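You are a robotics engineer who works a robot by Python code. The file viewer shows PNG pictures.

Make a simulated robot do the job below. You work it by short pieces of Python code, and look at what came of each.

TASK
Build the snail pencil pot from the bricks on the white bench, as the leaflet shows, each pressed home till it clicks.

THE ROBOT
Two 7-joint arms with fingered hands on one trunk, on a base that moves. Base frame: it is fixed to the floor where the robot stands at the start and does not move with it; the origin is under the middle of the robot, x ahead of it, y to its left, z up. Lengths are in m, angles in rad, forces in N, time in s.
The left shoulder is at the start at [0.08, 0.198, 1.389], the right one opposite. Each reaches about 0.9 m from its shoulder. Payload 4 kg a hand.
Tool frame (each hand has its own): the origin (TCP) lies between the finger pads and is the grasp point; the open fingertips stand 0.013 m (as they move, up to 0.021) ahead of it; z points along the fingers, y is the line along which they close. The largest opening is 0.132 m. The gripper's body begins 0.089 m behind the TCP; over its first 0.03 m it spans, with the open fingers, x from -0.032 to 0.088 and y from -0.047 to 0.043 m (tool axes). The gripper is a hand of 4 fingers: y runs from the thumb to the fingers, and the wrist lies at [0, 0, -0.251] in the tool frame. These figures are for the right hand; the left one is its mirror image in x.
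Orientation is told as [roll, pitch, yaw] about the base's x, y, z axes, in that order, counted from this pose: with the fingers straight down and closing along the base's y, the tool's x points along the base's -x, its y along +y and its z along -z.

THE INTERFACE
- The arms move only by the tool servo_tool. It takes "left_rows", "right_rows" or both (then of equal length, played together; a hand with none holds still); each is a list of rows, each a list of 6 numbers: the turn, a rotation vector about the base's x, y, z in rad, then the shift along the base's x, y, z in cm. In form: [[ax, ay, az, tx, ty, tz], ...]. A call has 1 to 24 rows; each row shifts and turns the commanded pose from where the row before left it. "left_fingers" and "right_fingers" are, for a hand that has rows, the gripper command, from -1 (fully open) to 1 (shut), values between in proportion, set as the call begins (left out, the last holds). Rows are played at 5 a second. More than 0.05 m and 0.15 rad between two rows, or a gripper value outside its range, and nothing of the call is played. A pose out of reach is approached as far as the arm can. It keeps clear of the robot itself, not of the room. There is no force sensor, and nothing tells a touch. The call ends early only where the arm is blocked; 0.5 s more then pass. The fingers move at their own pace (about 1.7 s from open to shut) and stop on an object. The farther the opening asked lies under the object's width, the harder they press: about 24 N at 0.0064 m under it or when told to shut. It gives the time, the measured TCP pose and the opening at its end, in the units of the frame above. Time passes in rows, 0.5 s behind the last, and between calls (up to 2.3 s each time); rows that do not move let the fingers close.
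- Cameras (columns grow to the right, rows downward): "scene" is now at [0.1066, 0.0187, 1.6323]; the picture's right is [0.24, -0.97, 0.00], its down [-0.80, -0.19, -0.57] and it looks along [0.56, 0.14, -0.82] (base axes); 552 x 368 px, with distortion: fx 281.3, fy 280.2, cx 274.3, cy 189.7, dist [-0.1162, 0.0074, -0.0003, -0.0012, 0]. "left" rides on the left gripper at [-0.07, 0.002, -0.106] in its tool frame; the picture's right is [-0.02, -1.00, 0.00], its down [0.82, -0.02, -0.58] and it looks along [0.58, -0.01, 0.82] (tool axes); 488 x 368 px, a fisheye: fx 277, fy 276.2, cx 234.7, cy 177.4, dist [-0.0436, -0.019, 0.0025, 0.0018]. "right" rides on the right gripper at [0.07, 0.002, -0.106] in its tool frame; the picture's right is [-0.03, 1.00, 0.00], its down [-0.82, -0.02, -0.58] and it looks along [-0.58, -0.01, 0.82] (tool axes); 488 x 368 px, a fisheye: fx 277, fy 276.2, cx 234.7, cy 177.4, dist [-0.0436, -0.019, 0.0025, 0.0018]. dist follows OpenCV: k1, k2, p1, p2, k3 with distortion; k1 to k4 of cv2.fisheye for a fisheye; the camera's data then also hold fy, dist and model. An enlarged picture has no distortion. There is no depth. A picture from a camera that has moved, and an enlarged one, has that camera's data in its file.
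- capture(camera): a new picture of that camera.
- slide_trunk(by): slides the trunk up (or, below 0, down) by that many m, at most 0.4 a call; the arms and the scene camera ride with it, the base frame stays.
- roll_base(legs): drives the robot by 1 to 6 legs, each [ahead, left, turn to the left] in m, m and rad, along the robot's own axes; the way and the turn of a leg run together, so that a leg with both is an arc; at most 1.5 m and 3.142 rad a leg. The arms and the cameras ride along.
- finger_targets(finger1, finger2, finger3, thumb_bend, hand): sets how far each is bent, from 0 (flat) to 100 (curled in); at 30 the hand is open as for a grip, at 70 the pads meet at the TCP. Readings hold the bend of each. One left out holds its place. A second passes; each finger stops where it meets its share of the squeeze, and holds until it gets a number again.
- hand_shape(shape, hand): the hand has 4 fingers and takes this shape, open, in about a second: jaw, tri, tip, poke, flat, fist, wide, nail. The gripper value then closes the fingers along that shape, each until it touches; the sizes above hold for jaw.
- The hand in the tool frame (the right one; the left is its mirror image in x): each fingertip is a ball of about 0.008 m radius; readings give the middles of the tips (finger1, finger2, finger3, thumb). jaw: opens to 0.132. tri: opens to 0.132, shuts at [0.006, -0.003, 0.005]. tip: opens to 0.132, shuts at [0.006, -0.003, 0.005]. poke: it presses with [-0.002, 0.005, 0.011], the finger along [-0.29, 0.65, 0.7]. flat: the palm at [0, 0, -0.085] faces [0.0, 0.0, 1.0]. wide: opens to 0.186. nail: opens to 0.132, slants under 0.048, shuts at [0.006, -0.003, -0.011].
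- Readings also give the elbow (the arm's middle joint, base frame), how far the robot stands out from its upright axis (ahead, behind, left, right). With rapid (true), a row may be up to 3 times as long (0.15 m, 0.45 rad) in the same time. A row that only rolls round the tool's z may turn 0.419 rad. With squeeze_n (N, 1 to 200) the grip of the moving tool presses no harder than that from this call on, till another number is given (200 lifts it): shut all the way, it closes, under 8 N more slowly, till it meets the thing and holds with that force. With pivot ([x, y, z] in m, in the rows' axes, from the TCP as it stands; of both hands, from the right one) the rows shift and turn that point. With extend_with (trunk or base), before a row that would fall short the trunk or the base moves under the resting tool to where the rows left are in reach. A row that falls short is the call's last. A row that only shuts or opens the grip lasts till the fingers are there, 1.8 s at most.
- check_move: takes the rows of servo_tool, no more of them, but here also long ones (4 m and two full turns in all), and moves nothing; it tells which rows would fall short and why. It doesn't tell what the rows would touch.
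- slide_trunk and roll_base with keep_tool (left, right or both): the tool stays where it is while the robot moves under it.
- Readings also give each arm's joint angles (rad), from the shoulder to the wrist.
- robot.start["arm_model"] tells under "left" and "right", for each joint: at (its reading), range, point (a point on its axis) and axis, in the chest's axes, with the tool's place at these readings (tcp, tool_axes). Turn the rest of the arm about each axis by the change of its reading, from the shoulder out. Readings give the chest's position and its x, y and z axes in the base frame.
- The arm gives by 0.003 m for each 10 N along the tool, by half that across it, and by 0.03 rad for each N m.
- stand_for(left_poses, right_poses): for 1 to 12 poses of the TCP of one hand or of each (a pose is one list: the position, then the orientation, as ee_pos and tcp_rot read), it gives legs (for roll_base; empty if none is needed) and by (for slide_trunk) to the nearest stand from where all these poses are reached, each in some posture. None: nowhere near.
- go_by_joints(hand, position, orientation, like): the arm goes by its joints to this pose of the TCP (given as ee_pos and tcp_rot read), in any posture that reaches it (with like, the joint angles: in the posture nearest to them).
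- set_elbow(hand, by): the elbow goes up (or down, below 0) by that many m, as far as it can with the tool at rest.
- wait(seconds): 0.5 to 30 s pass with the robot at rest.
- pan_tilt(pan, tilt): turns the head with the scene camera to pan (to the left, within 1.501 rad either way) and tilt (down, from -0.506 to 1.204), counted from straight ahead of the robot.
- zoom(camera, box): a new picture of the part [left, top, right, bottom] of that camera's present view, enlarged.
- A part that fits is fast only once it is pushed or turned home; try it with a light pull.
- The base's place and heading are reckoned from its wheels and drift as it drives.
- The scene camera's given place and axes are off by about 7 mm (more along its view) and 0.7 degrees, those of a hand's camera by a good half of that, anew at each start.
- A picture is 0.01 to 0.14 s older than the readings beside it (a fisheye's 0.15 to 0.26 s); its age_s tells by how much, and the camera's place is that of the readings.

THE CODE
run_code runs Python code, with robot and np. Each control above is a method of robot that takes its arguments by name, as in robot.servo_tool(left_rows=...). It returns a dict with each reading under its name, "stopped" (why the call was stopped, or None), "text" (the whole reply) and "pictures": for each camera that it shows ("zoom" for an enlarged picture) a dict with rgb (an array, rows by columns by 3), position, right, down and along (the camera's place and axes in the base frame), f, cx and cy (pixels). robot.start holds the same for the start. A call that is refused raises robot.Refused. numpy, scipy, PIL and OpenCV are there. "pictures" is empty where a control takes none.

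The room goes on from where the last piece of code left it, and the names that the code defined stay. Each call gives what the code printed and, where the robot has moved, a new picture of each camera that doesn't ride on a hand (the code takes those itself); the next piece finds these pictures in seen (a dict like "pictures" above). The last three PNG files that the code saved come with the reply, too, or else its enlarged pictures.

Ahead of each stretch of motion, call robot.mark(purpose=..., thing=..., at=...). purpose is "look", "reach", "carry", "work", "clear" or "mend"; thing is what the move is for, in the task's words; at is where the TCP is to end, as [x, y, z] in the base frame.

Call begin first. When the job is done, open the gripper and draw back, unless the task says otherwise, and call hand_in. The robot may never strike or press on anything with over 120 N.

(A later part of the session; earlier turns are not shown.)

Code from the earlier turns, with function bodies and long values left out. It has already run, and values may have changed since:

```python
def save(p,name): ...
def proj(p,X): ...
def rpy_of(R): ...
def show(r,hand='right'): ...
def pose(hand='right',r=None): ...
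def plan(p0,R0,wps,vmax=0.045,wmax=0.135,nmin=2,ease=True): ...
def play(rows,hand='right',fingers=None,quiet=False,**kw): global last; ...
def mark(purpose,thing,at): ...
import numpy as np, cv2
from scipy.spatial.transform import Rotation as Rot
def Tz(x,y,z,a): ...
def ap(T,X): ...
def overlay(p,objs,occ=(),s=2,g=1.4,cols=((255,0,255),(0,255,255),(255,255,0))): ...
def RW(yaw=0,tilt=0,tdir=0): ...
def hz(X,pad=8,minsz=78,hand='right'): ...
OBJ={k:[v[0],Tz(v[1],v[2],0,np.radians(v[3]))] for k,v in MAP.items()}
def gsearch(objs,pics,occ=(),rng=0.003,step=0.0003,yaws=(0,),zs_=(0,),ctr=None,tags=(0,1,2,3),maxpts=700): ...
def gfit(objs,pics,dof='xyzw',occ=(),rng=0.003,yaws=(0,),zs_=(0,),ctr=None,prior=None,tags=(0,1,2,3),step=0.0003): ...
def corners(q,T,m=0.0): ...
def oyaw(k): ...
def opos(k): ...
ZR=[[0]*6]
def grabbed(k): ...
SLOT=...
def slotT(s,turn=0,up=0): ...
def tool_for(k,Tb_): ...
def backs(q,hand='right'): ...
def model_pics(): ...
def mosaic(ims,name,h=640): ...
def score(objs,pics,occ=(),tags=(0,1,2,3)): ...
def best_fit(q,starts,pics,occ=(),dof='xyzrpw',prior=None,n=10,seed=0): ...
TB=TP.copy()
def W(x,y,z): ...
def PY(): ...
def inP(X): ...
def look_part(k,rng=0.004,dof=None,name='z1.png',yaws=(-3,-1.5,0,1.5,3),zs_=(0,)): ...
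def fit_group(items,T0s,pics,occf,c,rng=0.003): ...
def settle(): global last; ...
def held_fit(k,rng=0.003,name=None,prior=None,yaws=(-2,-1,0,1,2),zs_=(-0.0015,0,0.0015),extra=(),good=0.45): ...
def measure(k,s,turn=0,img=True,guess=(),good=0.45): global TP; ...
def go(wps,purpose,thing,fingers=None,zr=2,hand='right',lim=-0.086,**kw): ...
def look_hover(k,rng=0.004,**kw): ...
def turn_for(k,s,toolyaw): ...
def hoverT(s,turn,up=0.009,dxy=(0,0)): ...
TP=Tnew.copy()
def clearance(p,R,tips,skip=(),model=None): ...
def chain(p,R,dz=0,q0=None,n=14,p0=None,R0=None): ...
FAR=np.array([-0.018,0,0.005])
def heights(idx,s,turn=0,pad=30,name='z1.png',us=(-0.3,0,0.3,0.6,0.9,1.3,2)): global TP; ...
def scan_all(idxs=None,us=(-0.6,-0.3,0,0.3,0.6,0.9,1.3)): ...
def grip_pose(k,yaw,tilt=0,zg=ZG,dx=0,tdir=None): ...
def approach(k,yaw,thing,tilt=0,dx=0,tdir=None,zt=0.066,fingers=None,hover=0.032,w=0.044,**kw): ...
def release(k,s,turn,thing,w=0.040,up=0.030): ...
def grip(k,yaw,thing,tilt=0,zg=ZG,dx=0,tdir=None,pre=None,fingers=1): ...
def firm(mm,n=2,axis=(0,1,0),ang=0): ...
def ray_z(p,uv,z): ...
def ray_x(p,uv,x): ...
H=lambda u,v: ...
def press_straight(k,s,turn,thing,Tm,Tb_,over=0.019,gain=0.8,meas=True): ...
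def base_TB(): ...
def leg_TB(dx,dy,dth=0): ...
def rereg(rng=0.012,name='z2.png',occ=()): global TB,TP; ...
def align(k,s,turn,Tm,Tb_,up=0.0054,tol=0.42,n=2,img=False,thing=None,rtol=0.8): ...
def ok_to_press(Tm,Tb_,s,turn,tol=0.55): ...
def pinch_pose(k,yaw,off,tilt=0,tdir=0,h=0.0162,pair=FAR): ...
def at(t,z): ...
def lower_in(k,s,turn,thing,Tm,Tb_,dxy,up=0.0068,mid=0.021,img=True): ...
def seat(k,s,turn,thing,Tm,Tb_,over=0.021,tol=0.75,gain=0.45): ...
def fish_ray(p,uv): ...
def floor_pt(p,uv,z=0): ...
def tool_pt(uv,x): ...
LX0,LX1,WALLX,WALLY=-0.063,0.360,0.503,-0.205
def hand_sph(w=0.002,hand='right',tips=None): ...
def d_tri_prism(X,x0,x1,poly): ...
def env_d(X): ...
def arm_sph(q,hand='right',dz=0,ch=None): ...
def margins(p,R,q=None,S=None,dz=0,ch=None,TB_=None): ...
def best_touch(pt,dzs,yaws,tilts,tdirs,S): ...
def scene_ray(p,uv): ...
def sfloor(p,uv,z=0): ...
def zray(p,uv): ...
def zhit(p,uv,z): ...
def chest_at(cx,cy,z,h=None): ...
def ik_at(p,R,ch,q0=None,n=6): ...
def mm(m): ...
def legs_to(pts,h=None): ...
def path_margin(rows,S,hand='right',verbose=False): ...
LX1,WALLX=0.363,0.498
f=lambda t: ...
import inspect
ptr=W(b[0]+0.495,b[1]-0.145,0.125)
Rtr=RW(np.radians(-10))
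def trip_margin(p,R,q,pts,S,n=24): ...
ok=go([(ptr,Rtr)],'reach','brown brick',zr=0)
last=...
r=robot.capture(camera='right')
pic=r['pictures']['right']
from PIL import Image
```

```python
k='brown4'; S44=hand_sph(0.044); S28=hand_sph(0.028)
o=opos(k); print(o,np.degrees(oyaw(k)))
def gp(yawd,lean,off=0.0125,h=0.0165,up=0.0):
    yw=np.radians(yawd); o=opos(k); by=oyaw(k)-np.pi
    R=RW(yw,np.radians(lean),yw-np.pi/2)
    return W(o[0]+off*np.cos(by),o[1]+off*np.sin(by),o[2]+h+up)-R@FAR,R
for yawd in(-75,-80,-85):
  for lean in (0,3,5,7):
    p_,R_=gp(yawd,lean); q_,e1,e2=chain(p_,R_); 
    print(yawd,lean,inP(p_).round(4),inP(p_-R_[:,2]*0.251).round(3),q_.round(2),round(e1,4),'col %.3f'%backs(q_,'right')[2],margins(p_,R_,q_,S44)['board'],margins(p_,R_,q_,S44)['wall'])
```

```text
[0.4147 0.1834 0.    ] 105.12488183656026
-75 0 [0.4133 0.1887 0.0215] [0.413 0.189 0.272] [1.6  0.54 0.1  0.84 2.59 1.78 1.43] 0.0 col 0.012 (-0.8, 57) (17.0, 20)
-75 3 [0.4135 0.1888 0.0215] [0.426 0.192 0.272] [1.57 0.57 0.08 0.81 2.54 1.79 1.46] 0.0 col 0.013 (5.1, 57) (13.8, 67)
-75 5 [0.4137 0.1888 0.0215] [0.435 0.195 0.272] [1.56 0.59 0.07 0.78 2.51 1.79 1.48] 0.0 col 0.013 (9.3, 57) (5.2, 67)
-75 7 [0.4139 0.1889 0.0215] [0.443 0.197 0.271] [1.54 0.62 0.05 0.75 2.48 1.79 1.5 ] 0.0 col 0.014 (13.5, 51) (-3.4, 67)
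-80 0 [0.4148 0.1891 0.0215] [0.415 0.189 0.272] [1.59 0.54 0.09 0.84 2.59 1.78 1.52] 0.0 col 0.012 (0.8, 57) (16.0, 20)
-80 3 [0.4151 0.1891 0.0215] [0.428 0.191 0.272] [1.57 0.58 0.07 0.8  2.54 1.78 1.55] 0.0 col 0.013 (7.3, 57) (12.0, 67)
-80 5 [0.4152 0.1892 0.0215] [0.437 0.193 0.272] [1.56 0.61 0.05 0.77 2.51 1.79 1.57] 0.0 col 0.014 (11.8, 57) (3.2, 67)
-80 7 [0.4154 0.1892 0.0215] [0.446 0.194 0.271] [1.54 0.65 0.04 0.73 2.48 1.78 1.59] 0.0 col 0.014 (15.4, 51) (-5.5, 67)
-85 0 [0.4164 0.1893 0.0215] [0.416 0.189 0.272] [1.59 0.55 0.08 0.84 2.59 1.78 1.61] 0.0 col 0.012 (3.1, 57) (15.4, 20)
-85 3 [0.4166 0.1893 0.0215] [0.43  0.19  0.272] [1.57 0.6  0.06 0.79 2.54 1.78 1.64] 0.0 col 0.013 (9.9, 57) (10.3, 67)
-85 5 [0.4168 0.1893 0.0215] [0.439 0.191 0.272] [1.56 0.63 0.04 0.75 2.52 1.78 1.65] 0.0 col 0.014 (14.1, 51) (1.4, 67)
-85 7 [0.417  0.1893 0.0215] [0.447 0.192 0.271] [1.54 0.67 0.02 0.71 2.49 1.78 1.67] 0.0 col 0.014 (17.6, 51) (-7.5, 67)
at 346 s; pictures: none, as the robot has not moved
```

```python
from scipy.optimize import minimize
def best_at(y,z,yaw_rng,q0):
    best=None
    for yawd in yaw_rng:
        for lean in (0,1.5,3,4.5):
            for x in np.arange(0.405,0.44,0.003):
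                R=Rot.from_rotvec(TB[:3,1]*-np.radians(-lean)).as_matrix()@RW(np.radians(yawd)); p_=W(x,y,z)
                m=margins(p_,R,None,S44); v=min(m['board'][0],m['wall'][0],m['gusset'][0])
                if best is None or v>best[0]: best=(v,yawd,lean,round(x,3),inP(p_-R[:,2]*0.251).round(3))
    return best
for y,z in [(0.34,0.06),(0.31,0.05),(0.29,0.045),(0.27,0.04),(0.25,0.04),(0.23,0.04),(0.21,0.04),(0.19,0.04),(0.19,0.05),(0.19,0.03)]:
    print(y,z,[ (yw,)+tuple(best_at(y,z,[yw],None)[i] for i in (0,2,3)) for yw in (-10,-25,-40,-55,-70,-85)])
```

```text
0.34 0.06 [(-10, 33.3, 0, np.float64(0.405)), (-25, 35.0, 0, np.float64(0.405)), (-40, 33.2, 0, np.float64(0.405)), (-55, 27.3, 0, np.float64(0.405)), (-70, 25.1, 0, np.float64(0.405)), (-85, 26.7, 0, np.float64(0.405))]
0.31 0.05 [(-10, 20.0, 0, np.float64(0.42)), (-25, 17.3, 0, np.float64(0.42)), (-40, 18.2, 0, np.float64(0.42)), (-55, 16.0, 1.5, np.float64(0.414)), (-70, 13.1, 0, np.float64(0.417)), (-85, 16.6, 1.5, np.float64(0.414))]
0.29 0.045 [(-10, 18.1, 0, np.float64(0.42)), (-25, 12.8, 0, np.float64(0.426)), (-40, 9.2, 0, np.float64(0.429)), (-55, 9.3, 0, np.float64(0.423)), (-70, 6.9, 0, np.float64(0.423)), (-85, 7.6, 1.5, np.float64(0.423))]
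0.27 0.04 [(-10, 19.2, 0, np.float64(0.42)), (-25, 13.7, 0, np.float64(0.426)), (-40, 6.2, 0, np.float64(0.429)), (-55, 2.2, 1.5, np.float64(0.429)), (-70, 4.2, 1.5, np.float64(0.423)), (-85, 2.7, 0, np.float64(0.429))]
0.25 0.04 [(-10, 17.3, 0, np.float64(0.42)), (-25, 14.0, 0, np.float64(0.423)), (-40, 9.2, 0, np.float64(0.429)), (-55, 1.9, 1.5, np.float64(0.429)), (-70, -0.5, 1.5, np.float64(0.429)), (-85, 4.1, 1.5, np.float64(0.426))]
0.23 0.04 [(-10, 12.3, 4.5, np.float64(0.408)), (-25, 14.0, 0, np.float64(0.426)), (-40, 12.2, 0, np.float64(0.426)), (-55, 6.3, 0, np.float64(0.426)), (-70, 1.1, 0, np.float64(0.429)), (-85, 0.9, 1.5, np.float64(0.429))]
0.21 0.04 [(-10, -4.6, 4.5, np.float64(0.405)), (-25, 10.7, 3, np.float64(0.414)), (-40, 12.1, 0, np.float64(0.426)), (-55, 8.2, 1.5, np.float64(0.423)), (-70, 6.4, 0, np.float64(0.423)), (-85, 4.4, 1.5, np.float64(0.426))]
0.19 0.04 [(-10, -12.8, 3, np.float64(0.438)), (-25, -4.6, 1.5, np.float64(0.438)), (-40, 8.1, 4.5, np.float64(0.411)), (-55, 8.2, 1.5, np.float64(0.423)), (-70, 7.9, 3, np.float64(0.417)), (-85, 9.5, 1.5, np.float64(0.42))]
0.19 0.05 [(-10, -12.6, 3, np.float64(0.438)), (-25, -1.2, 4.5, np.float64(0.405)), (-40, 11.4, 0, np.float64(0.426)), (-55, 8.2, 1.5, np.float64(0.423)), (-70, 7.3, 1.5, np.float64(0.42)), (-85, 8.7, 0, np.float64(0.423))]
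0.19 0.03 [(-10, -12.8, 3, np.float64(0.438)), (-25, -7.4, 1.5, np.float64(0.438)), (-40, 4.4, 1.5, np.float64(0.429)), (-55, 9.5, 3, np.float64(0.417)), (-70, 8.0, 3, np.float64(0.417)), (-85, 10.0, 1.5, np.float64(0.42))]
at 346 s; pictures: none, as the robot has not moved
```

```python
def PW(x,y,z,yawd,lean=0): return W(x,y,z),Rot.from_rotvec(TB[:3,1]*np.radians(lean)).as_matrix()@RW(np.radians(yawd))
w1=PW(0.416,0.315,0.058,-12)
rows=plan(*pose(),[PW(0.405,0.40,0.085,-11),w1]); print(path_margin(rows,S44))
if go([PW(0.405,0.40,0.085,-11),w1],'reach','brown brick'):
    T_old=OBJ[k][1].copy()
    look_part(k,rng=0.012)
    r=robot.capture(camera='right'); pic=r['pictures']['right']
    Image.fromarray(np.clip(pic['rgb'].astype(float)*1.3,0,255).astype('uint8')).resize((976,736),Image.LANCZOS).save('a.png')
```

```text
(21.9, 6, {'board': (21.9, 40), 'gusset': (101.2, 44), 'wall': (24.0, 67), 'bench': (45.0, 24)})
rows 7 col -0.051 ikerr 0.0000 every row is in reach
t 348.3 pos [0.5887, 0.5348, 0.8564] rot [-0.001, 0.0, 0.9] open 0.0445 q [1.405, 0.044, 0.45, 1.234, 2.4, 2.142, 0.337] elbow [0.3043, 0.4079, 1.0968] chest [0.0255, 0.2419, 1.3953] stopped None
brown4 s 0.551 inl 0.88 moved [ 5.63 -0.38  0.    0.    0.    0.39] [  0.4168   0.1782   0.     105.5209]
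  free [-1.47  0.38  1.51  0.64  0.49  0.09]
at 348 s; pictures: scene, z1.png, a.png
```

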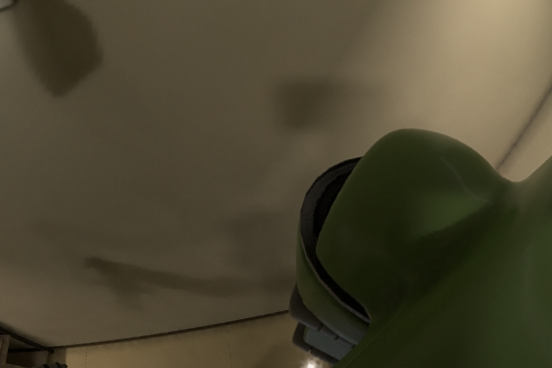

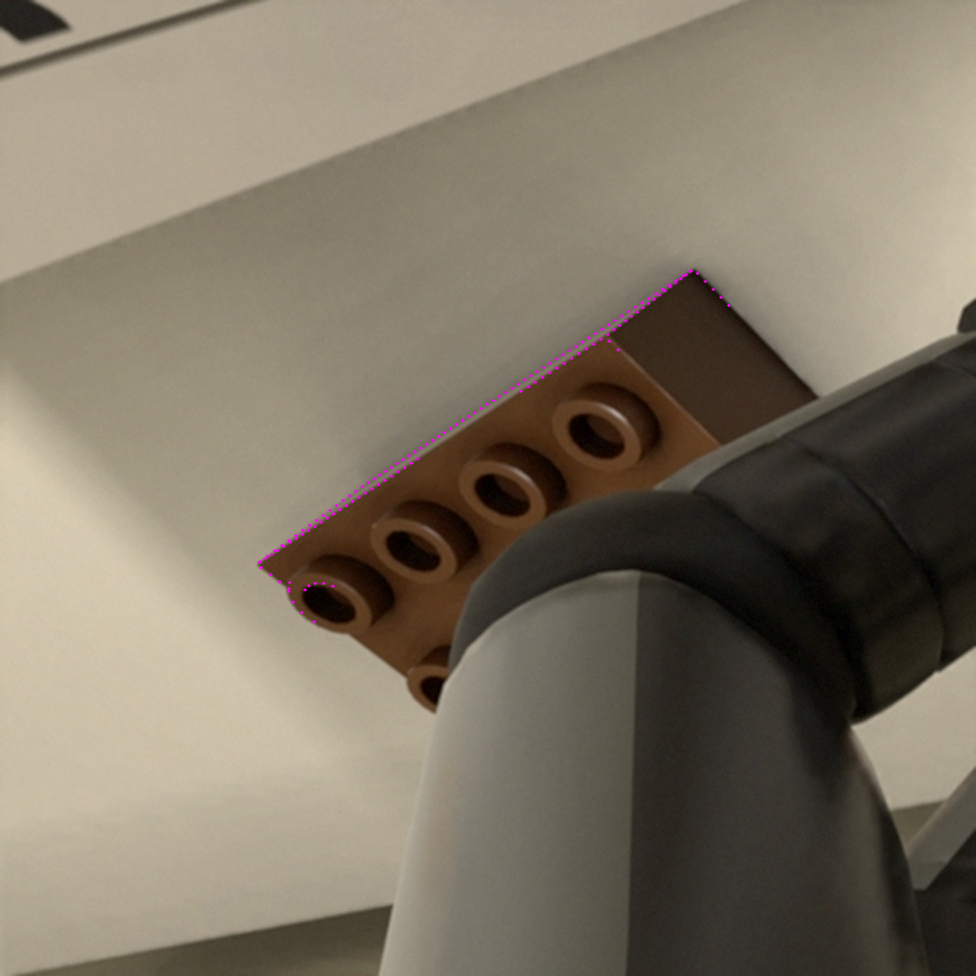

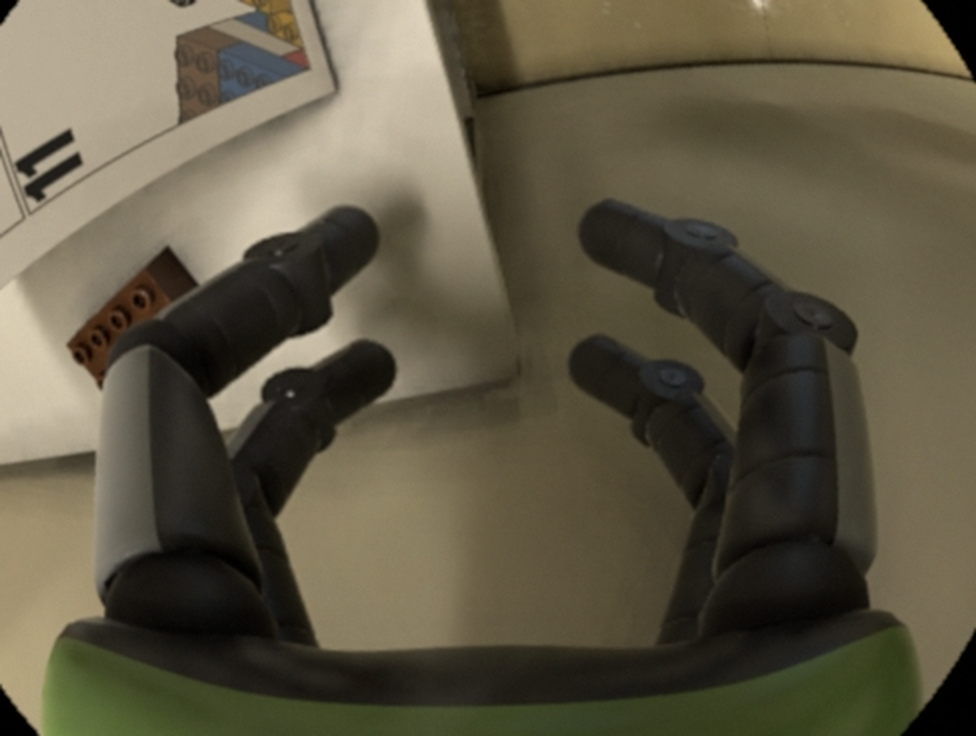

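```python
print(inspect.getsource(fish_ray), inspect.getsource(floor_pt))
TB_keep=TB.copy(); dsh=OBJ[k][1][:3,3]-T_old[:3,3]; dsh[2]=0
TB=TB@Tz(dsh[0],dsh[1],0,0); OBJ[k][1][:3,3]-=dsh; print(dsh,opos(k))
```

```text
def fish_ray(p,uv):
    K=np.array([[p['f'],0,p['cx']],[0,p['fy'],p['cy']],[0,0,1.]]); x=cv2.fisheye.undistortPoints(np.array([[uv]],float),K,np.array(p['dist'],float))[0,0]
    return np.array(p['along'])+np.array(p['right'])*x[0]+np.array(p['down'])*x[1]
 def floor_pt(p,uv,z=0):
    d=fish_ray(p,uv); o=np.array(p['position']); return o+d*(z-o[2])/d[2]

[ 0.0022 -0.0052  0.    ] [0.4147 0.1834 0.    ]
at 348 s; pictures: none, as the robot has not moved
```

```python
for nm,uv,z in [('leaflet foot corner',(335,93),0.799),('bench corner',(516,375),0.799),('bench far edge',(400,400),0.799),('bench far edge',(50,459),0.799),('wall foot',(600,75),0),('wall foot',(800,61),0),('wall foot',(500,92),0)]:
    print(nm,inP(floor_pt(pic,(uv[0]/2-0.25,uv[1]/2-0.25),z)).round(4))
# leaflet side edge: intersect with board plane
def board_pt(uv):
    d=fish_ray(pic,(uv[0]/2-0.25,uv[1]/2-0.25)); o=inP(np.array(pic['position'])); d=TB[:3,:3].T@d
    n=np.array([0,0.266,0.147]); t=(np.array([0,0.293,0])-o)@n/(d@n); return (o+d*t).round(4)
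for uv in [(330,94),(200,153),(100,215),(5,284)]: print(board_pt(uv))
```

```text
leaflet foot corner [ 0.3586  0.2932 -0.0001]
bench corner [ 0.4739  0.3247 -0.0001]
bench far edge [ 0.4755  0.2786 -0.0001]
bench far edge [ 0.4768  0.0493 -0.0001]
wall foot [ 0.4845  0.5351 -0.7991]
wall foot [ 0.4808  0.9586 -0.7991]
wall foot [ 0.4847  0.3572 -0.7991]
[0.3583 0.2921 0.0016]
[0.3577 0.2684 0.0446]
[0.3582 0.2536 0.0712]
[0.3578 0.2405 0.0949]
at 348 s; pictures: none, as the robot has not moved
```

```python
LX1=0.359; WALLX=0.492
g_,Rg=gp(-79,1.5); ph,_=gp(-79,1.5,up=0.021)
wps=[PW(0.417,0.255,0.047,-18),PW(0.420,0.222,0.044,-35),PW(0.4185,0.199,0.043,-55,0.7),(ph,Rg)]
rows=plan(*pose(),wps,vmax=0.022,wmax=0.14); print(len(rows),path_margin(rows,S44,verbose=True))
print(margins(g_,Rg,None,S44), inP(ph))
```

```text
0 [0.415 0.307 0.055] [1.42 0.08 0.43 1.2  2.41 2.12 0.35] 0.0 (20.2, 42) (18.8, 67)
1 [0.416 0.287 0.052] [1.46 0.14 0.4  1.15 2.44 2.08 0.37] 0.0 (13.7, 44) (18.4, 67)
2 [0.416 0.266 0.048] [1.49 0.21 0.36 1.09 2.46 2.04 0.4 ] 0.0 (14.1, 45) (17.7, 67)
3 [0.418 0.248 0.046] [1.51 0.27 0.32 1.03 2.48 2.   0.47] 0.0 (14.8, 46) (16.4, 67)
4 [0.419 0.231 0.045] [1.53 0.34 0.28 0.98 2.5  1.96 0.61] 0.0 (12.3, 51) (14.6, 67)
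5 [0.42  0.219 0.044] [1.55 0.4  0.25 0.94 2.52 1.93 0.75] 0.0 (10.8, 51) (13.5, 20)
6 [0.42  0.208 0.043] [1.56 0.45 0.21 0.9  2.52 1.9  0.89] 0.0 (9.6, 57) (9.7, 20)
7 [0.419 0.2   0.043] [1.57 0.48 0.19 0.88 2.53 1.89 1.03] 0.0 (8.3, 57) (7.5, 20)
8 [0.417 0.195 0.043] [1.58 0.5  0.17 0.87 2.53 1.88 1.17] 0.0 (7.3, 57) (6.8, 20)
9 [0.416 0.191 0.043] [1.58 0.52 0.15 0.86 2.53 1.87 1.31] 0.0 (7.0, 57) (7.1, 20)
10 [0.415 0.19  0.043] [1.58 0.53 0.14 0.85 2.53 1.87 1.42] 0.0 (7.1, 51) (8.0, 20)
11 [0.415 0.189 0.042] [1.58 0.53 0.14 0.86 2.52 1.87 1.47] 0.0 (7.1, 51) (8.8, 20)
12 (6.8, 8, {'board': (7.3, 57), 'gusset': (72.0, 44), 'wall': (6.8, 20), 'bench': (29.3, 12)})
{'board': (7.6, 57), 'gusset': (69.5, 44), 'wall': (8.8, 20), 'bench': (7.7, 0)} [0.4147 0.1891 0.0425]
at 348 s; pictures: none, as the robot has not moved
```

```python
if go(wps,'reach','brown brick',vmax=0.022,wmax=0.14):
    look_hover(k)
    r=robot.capture(camera='right'); pic=r['pictures']['right']
    Image.fromarray(np.clip(pic['rgb'].astype(float)*1.3,0,255).astype('uint8')).resize((976,736),Image.LANCZOS).save('a.png')
    print(inP(pose()[0]),inP(ph))
```

```text
rows 12 col 0.007 ikerr 0.0000 every row is in reach
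t 351.2 pos [0.7045, 0.4769, 0.8421] rot [-0.021, 0.003, -0.267] open 0.0445 q [1.588, 0.534, 0.141, 0.855, 2.529, 1.873, 1.464] elbow [0.4087, 0.4122, 1.1395] chest [0.0257, 0.242, 1.3957] stopped None
brown4 s 0.485 inl 0.99 moved [-2.06 -0.2   0.35  0.    0.   -0.07] [  0.4136   0.1852   0.0004 105.4478]
  free [-0.08  0.1   0.13  0.35  0.13  0.06]
[0.4146 0.1902 0.043 ] [0.4147 0.1891 0.0425]
at 351 s; pictures: scene, z1.png, a.png
```

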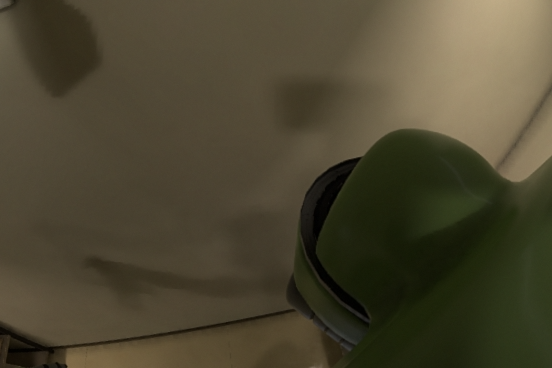

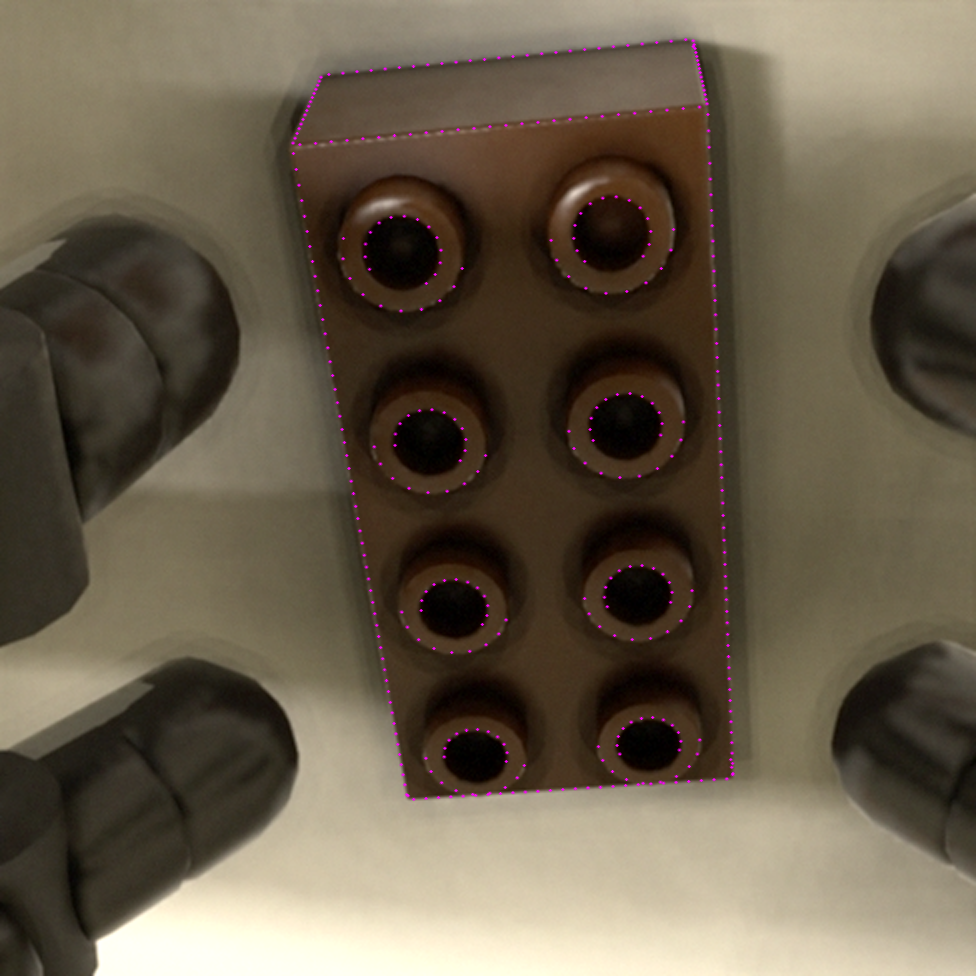

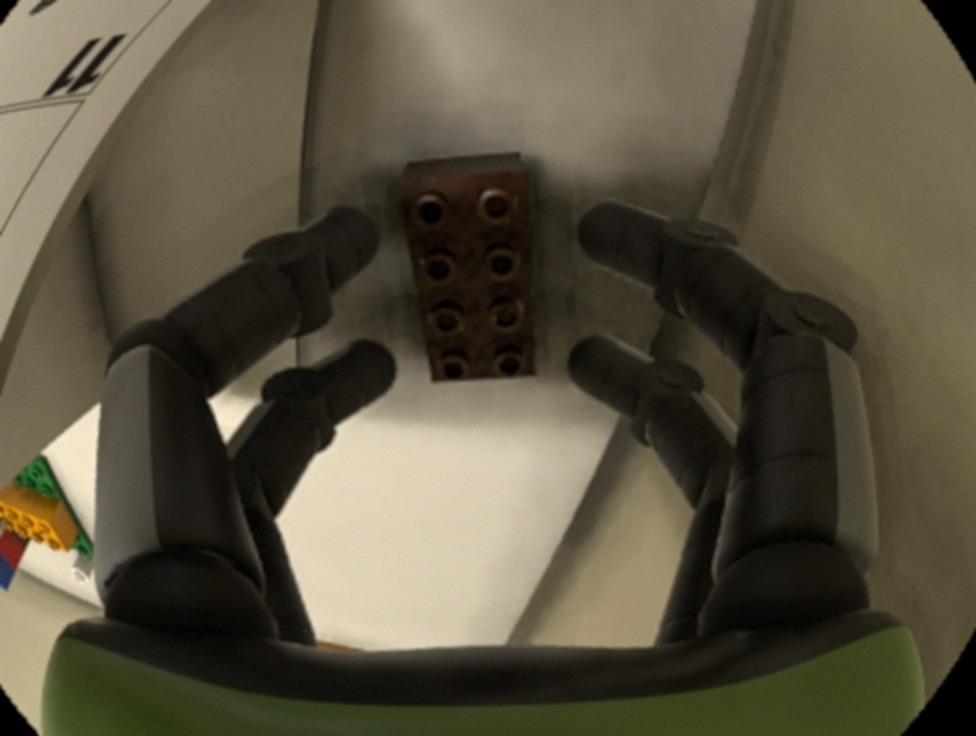

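```python
g_,Rg=gp(-78,1.5,off=0.0128,h=0.0163); print(margins(g_,Rg,None,S44),inP(g_))
if go([(g_+[0,0,0.010],Rg),(g_,Rg)],'reach','brown brick',zr=0,vmax=0.012):
    play(ZR,fingers=1,quiet=True); print('opening',last['right_opening'],last['right_fingertips'],last['right_finger_bends'] if 'right_finger_bends' in last else [k_ for k_ in last if 'bend' in k_])
    grabbed(k); held_fit(k,name='z3.png',yaws=(-4,-3,-2,-1,0))
```

```text
{'board': (6.0, 57), 'gusset': (68.0, 44), 'wall': (10.1, 20), 'bench': (7.9, 0)} [0.4134 0.1905 0.0216]
rows 2 col 0.013 ikerr 0.0000 every row is in reach
t 352.1 pos [0.7045, 0.4765, 0.8214] rot [-0.032, 0.0, -0.254] open 0.0445 q [1.585, 0.567, 0.091, 0.803, 2.564, 1.777, 1.501] elbow [0.4141, 0.4149, 1.1441] chest [0.026, 0.2421, 1.3957] stopped None
opening 0.026 [[0.0183, 0.0217, 0.0046], [-0.0178, 0.0218, 0.0042], [-0.0182, -0.02, 0.0037], [0.0182, -0.0188, 0.0046]] ['left_bend', 'right_bend']
held brown4 s 0.552 inl 1.0 rms 0.1 | in tool mm [-5.52  1.53 21.6 ] tilt 0.35
at 353 s; pictures: scene, z3.png
```

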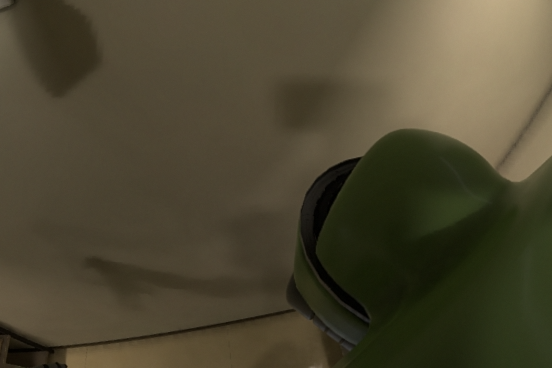

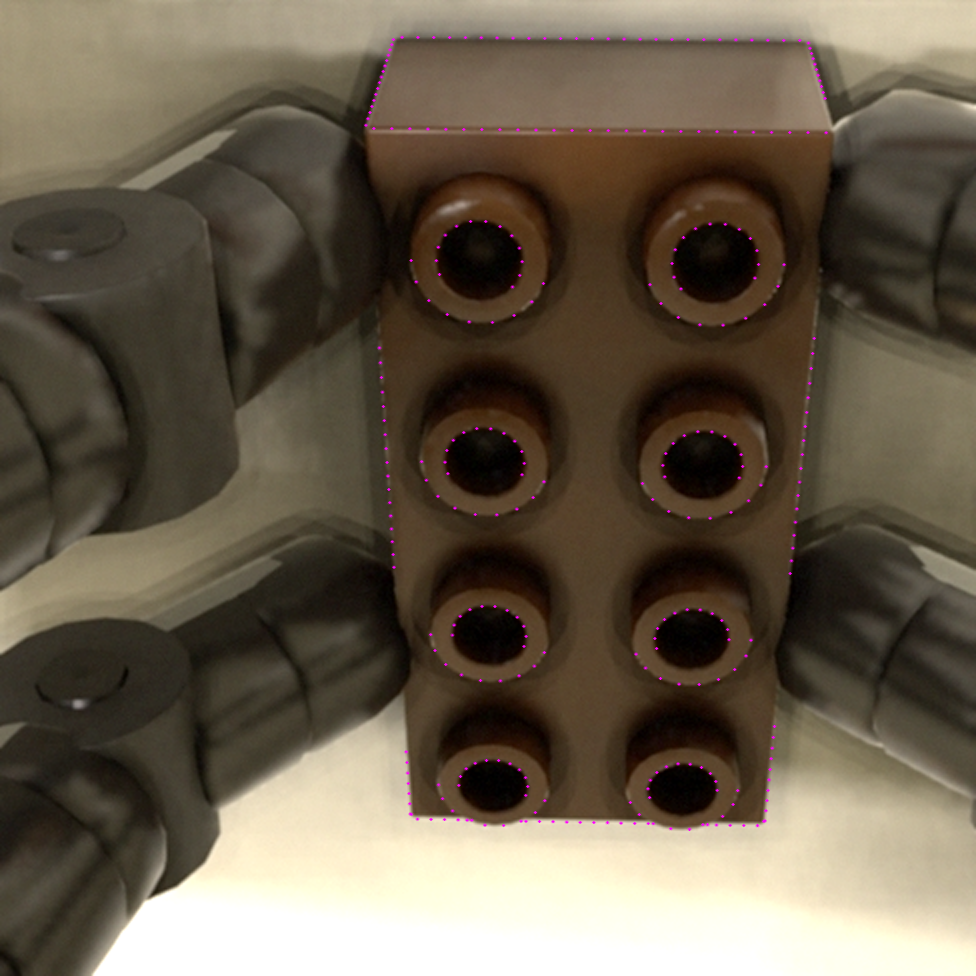

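```python
p0,R0=pose(); b=base_TB()
wps=[(p0+[0,0,0.016],R0),PW(0.4175,0.199,0.045,-57,0.7),PW(0.420,0.222,0.047,-35),PW(0.417,0.255,0.051,-18),PW(0.415,0.315,0.066,-10),PW(0.406,0.41,0.100,-5),PW(b[0]+0.495,b[1]-0.145,0.13,0)]
rows=plan(p0,R0,wps,vmax=0.04,wmax=0.135); print(len(rows),path_margin(rows,S28))
ok=go(wps,'carry','brown brick',vmax=0.04,wmax=0.135,zr=0)
print(inP(pose()[0]),last['right_opening'])
```

```text
18 (6.3, 2, {'board': (6.3, 57), 'gusset': (72.2, 44), 'wall': (10.2, 20), 'bench': (29.6, 12)})
rows 18 col -0.060 ikerr 0.0000 every row is in reach
t 357.6 pos [0.3714, 0.6192, 0.9284] rot [-0.002, 0.003, 1.107] open 0.0263 q [0.845, -0.449, 0.757, 1.662, 2.082, 2.594, 0.372] elbow [0.2036, 0.3757, 1.0977] chest [0.0243, 0.2422, 1.3947] stopped None
[0.394  0.5518 0.1293] 0.0263
at 358 s; pictures: scene
```

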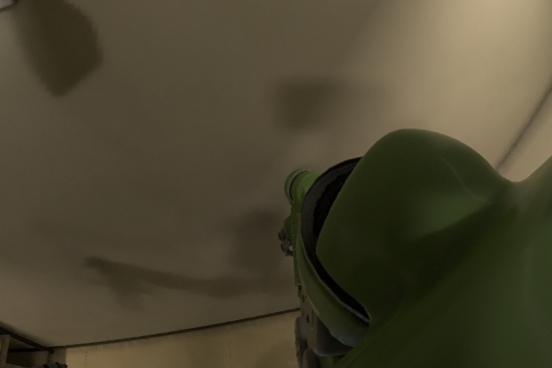

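```python
TB=TB_keep.copy()
BACK=[(-0.648,0.43),(-0.648,0.195),(-0.451,0.137)]
p0,R0=pose(); print(trip_margin(p0,R0,np.array(last['right_joint angles']),BACK,S28))
mark('carry','brown brick',W(0.044,-0.008,0.13))
last=robot.roll_base(legs=legs_to(BACK)); show(last); print(base_TB(),inP(pose()[0]))
p,Tb_=held_fit(k,name='z1.png')
rereg(rng=0.015,occ=[(OBJ[k][0],Tb_)]); print(base_TB(),inP(pose()[0]),last['right_bend'])
```

```text
[(0.0371, 'wall', np.float64(0.0), 67), (0.051, 'board', np.float64(0.61), 63), (0.059, 'board', np.float64(0.26), 56)]
t 364.3 pos [0.7133, 0.0639, 0.9277] rot [0.001, 0.003, 1.11] open 0.0264 q [0.846, -0.449, 0.756, 1.662, 2.084, 2.594, 0.37] elbow [0.5465, -0.1827, 1.0954] chest [0.3668, -0.3134, 1.3948] stopped None
(np.float64(-0.44542591814185484), np.float64(0.13656922613230527), np.float64(0.7029557953505243)) [ 0.0507 -0.0065  0.1286]
held brown4 s 0.503 inl 0.97 rms 0.087 | in tool mm [-5.9   1.56 20.72] tilt 1.0
rereg s 0.514 0.85 moved [ 9.69 -0.46  0.64] [0.17 0.19 0.26]
(np.float64(-0.45442025493310595), np.float64(0.13928130789524373), np.float64(0.6984405417501158)) [ 0.0411 -0.0061  0.1286] [62.0, 62.0, 63.0, 63.0]
at 364 s; pictures: scene, z1.png, z2.png
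```

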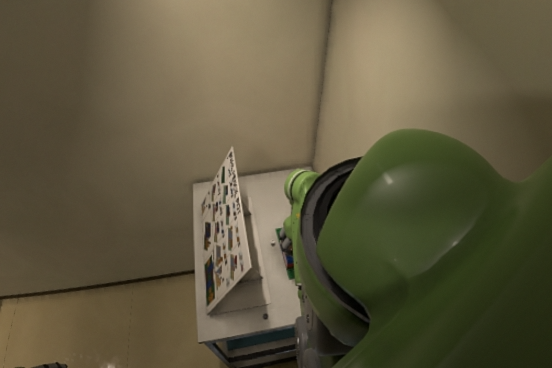

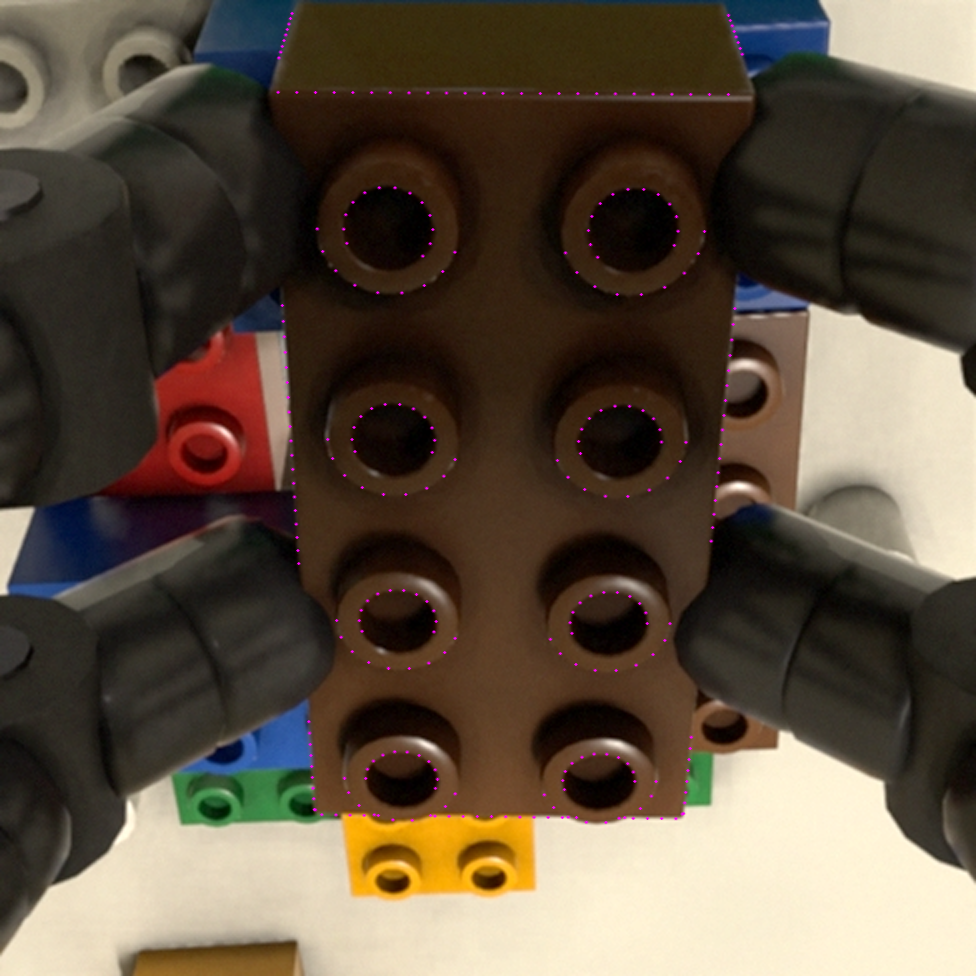

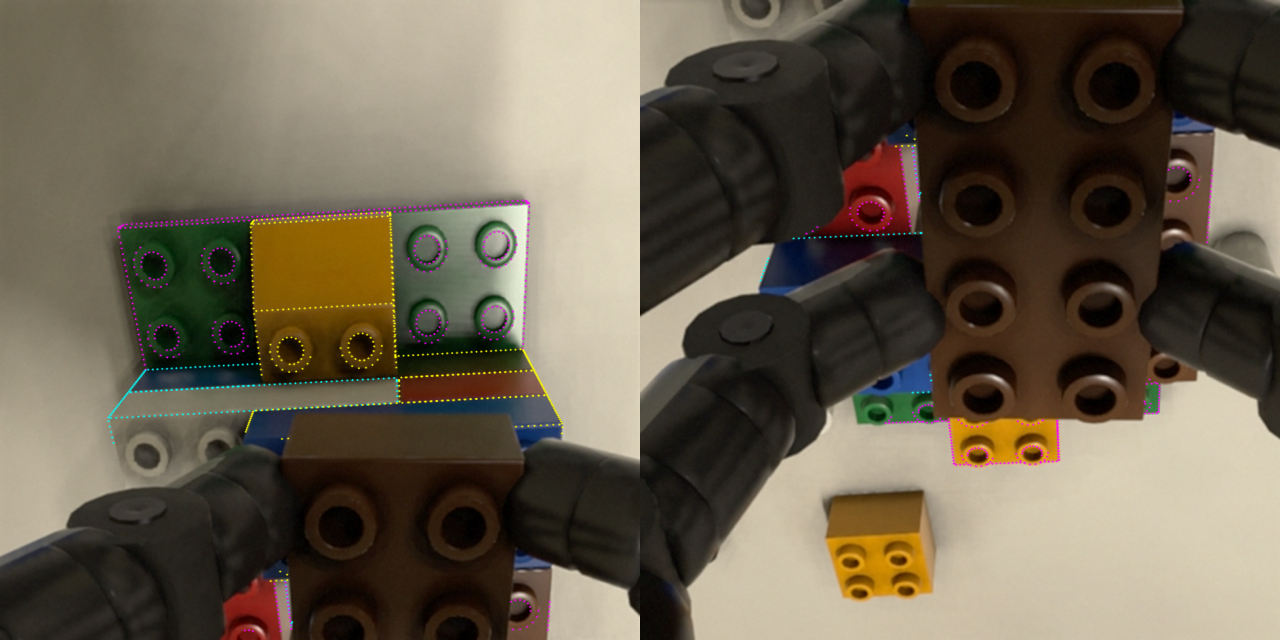

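```python
import linecache
ks=sorted([k_ for k_ in linecache.cache if k_.startswith('code')],key=lambda x:int(x[4:]) if x[4:].isdigit() else 0)
print(len(ks),ks[:3],ks[-3:])
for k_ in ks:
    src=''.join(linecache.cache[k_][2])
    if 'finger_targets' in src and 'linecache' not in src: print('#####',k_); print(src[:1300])
```

```text
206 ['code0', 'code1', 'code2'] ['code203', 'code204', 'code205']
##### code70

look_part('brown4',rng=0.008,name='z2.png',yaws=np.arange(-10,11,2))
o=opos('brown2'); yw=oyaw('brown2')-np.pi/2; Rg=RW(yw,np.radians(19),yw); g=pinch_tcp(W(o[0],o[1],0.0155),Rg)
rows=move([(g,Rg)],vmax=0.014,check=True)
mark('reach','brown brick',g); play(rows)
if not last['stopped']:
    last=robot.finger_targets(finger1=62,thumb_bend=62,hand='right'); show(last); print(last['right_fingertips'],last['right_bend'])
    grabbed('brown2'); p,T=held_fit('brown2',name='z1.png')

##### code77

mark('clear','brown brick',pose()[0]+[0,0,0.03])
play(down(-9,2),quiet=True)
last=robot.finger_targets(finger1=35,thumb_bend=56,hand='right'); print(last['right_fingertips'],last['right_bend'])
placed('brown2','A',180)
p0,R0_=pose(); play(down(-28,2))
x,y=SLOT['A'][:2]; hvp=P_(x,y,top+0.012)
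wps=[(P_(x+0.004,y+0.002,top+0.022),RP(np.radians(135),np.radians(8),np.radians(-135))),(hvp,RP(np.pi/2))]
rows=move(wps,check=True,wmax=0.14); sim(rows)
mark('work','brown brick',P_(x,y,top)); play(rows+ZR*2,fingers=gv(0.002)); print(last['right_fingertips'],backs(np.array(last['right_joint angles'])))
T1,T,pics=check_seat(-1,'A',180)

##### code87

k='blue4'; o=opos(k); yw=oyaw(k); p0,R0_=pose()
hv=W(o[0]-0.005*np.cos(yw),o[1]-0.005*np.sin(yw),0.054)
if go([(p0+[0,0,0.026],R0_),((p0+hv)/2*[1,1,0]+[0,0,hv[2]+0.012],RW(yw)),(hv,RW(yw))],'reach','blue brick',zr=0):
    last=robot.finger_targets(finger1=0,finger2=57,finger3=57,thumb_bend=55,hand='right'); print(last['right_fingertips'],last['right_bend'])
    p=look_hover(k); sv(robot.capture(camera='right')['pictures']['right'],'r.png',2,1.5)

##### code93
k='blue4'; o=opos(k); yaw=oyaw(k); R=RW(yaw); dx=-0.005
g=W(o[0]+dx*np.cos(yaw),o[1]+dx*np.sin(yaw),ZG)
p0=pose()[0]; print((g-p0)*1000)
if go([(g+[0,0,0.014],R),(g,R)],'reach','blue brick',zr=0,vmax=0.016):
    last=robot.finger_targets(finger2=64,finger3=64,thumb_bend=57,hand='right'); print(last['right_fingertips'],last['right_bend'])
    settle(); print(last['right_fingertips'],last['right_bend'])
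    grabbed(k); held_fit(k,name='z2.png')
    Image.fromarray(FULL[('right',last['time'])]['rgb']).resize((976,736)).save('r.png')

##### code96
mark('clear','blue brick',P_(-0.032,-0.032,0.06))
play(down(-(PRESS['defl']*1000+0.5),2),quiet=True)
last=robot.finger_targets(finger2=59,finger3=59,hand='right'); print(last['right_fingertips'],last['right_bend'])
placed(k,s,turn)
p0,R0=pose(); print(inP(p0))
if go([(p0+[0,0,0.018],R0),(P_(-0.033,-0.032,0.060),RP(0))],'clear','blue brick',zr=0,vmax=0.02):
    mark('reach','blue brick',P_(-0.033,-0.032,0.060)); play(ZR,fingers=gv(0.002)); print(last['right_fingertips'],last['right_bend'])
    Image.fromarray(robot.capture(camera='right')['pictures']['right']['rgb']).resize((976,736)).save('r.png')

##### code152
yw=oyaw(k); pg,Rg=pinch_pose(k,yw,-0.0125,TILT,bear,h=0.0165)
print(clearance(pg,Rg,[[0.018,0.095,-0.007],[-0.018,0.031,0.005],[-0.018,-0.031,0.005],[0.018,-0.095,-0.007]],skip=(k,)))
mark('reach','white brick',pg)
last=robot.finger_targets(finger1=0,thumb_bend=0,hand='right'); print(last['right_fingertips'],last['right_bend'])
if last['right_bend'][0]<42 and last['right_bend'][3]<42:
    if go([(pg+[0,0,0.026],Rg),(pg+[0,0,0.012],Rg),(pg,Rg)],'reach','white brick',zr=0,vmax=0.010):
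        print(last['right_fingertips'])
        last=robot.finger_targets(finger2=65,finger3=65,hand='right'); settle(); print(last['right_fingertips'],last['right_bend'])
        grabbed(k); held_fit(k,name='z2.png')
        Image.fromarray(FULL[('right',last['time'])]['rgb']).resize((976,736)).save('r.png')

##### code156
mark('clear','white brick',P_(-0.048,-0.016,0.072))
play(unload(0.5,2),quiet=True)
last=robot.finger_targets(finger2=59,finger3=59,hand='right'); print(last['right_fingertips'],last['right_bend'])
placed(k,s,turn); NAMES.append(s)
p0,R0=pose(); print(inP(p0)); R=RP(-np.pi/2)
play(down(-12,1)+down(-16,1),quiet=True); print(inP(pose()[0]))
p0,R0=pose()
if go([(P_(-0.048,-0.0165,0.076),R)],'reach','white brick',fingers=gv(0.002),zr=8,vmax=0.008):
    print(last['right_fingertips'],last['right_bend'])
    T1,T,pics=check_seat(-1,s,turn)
at 364 s; pictures: none, as the robot has not moved
```

```python
s='C2'; turn=turn_for(k,s,0); print(turn,SLOT[s])
ph,Rh=tool_for(k,hoverT(s,turn,0.031,(-0.004,-0.0045))); print(inP(ph),np.degrees(rpy_of(Rh))-[0,0,np.degrees(PY())])
pt_,Rt_=tool_for(k,TP@slotT(s,turn)); print(clearance(pt_,Rt_,[[0.018,0.095,-0.007],[-0.018,0.022,0.005],[-0.018,-0.020,0.005],[0.018,-0.028,0.005]],skip=(k,)))
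print(ap(np.linalg.inv(TP),(pt_+Rt_@np.array([-0.018,0.022,0.005]))[None]))
if go([(ph,Rh)],'carry','brown brick',vmax=0.02,zr=0):
    last=robot.finger_targets(finger1=0,finger2=65,finger3=65,thumb_bend=57,hand='right'); print(last['right_fingertips'],last['right_bend'])
    settle(); print(last['right_fingertips'],last['right_bend'])
    Tm,Tb_,pics=measure(k,s,turn)
```

```text
180 (-0.032, -0.032, 2, 0)
[ 0.0556 -0.0559  0.0964] [-0.9206  0.4014  2.7108]
[('f1', 'M11', np.float64(4.9)), ('f2', 'M11', np.float64(2.9)), ('f3', 'M9', np.float64(7.1)), ('th', 'M10', np.float64(13.1))]
[[-0.0203 -0.011   0.0601]]
rows 4 col -0.055 ikerr 0.0000 every row is in reach
t 365.4 pos [0.7621, 0.0521, 0.8952] rot [-0.016, 0.006, 1.164] open 0.0264 q [0.977, -0.332, 0.634, 1.581, 2.206, 2.412, 0.325] elbow [0.559, -0.1688, 1.0876] chest [0.3669, -0.3159, 1.3948] stopped None
[[0.0186, 0.0696, 0.0035], [-0.0177, 0.0219, 0.0084], [-0.0184, -0.0203, 0.0085], [0.0183, -0.03, 0.005]] [33.0, 61.0, 61.0, 56.0]
[[0.0186, 0.0767, 0.0008], [-0.0177, 0.0219, 0.0084], [-0.0184, -0.0203, 0.0085], [0.0183, -0.03, 0.005]] [28.0, 61.0, 61.0, 56.0]
held brown4 s 0.521 inl 1.0 rms 0.089 | in tool mm [-6.36  1.26 25.71] tilt 1.17
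model s 0.528 n 2246 inl 0.93 rms 0.133 moved [-2.02  1.51  0.74] [0.11 0.17 0.26]
off slot (plate axes) mm,deg [-5.39 -4.96 25.47  0.35 -1.24  0.16]
at 367 s; pictures: scene, z1.png, z2.png
```

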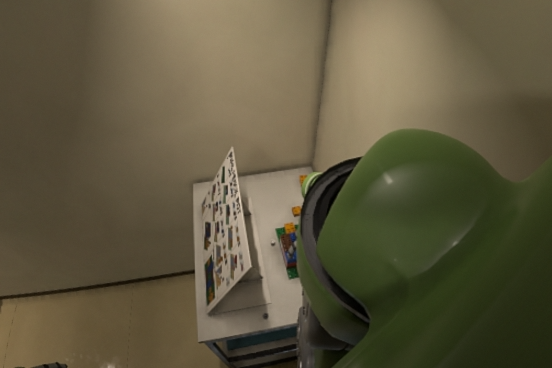

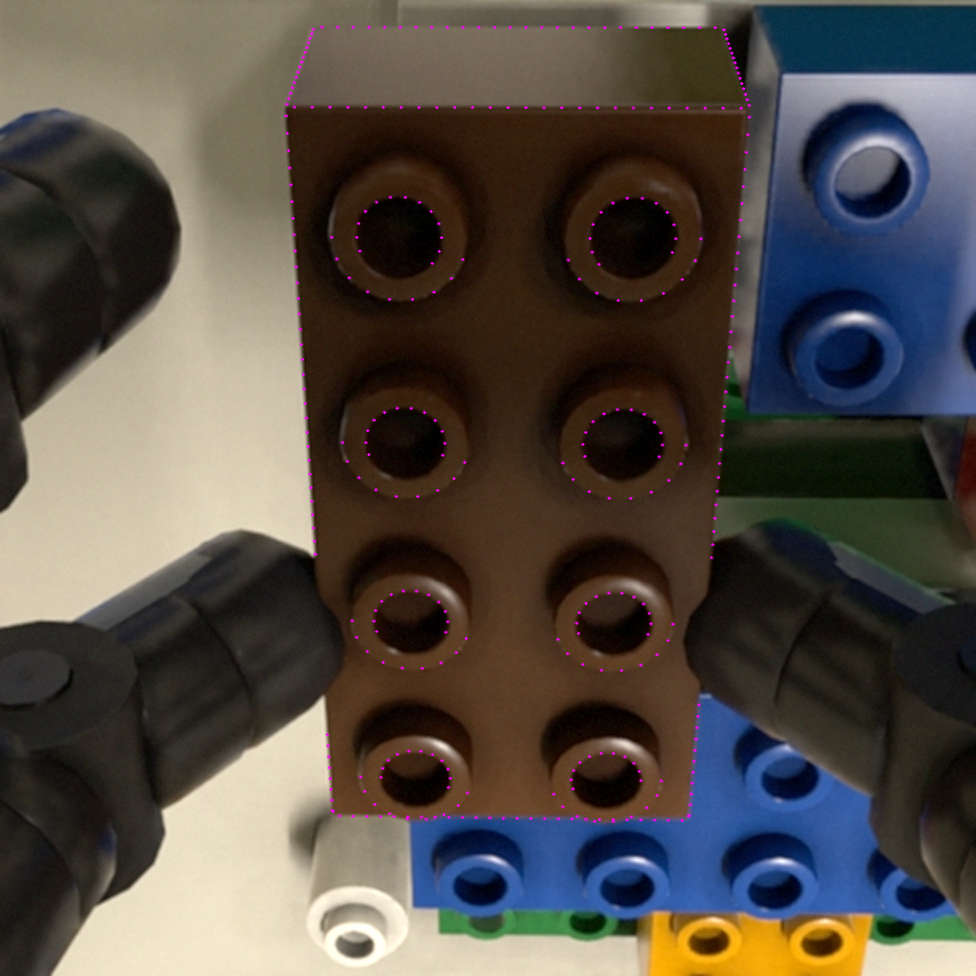

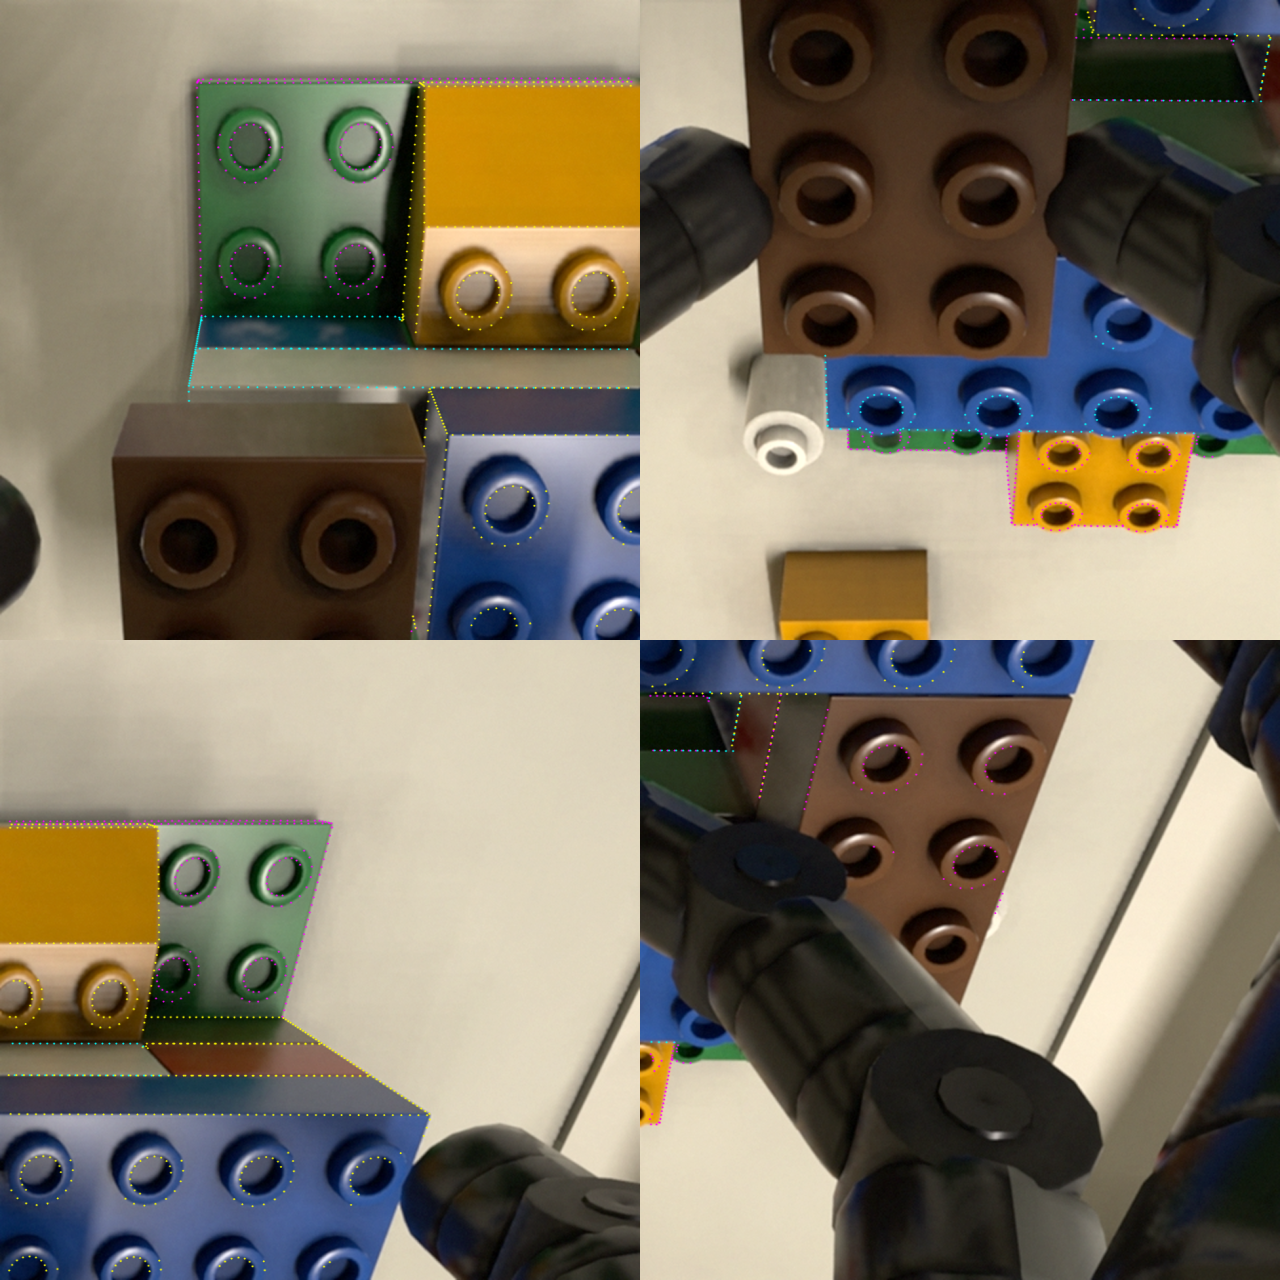

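```python
r=robot.capture(camera='right'); print(r.get('right_bend'),r.get('right_fingertips'),r.get('time'))
```

```text
None None None
at 367 s; pictures: none, as the robot has not moved
```

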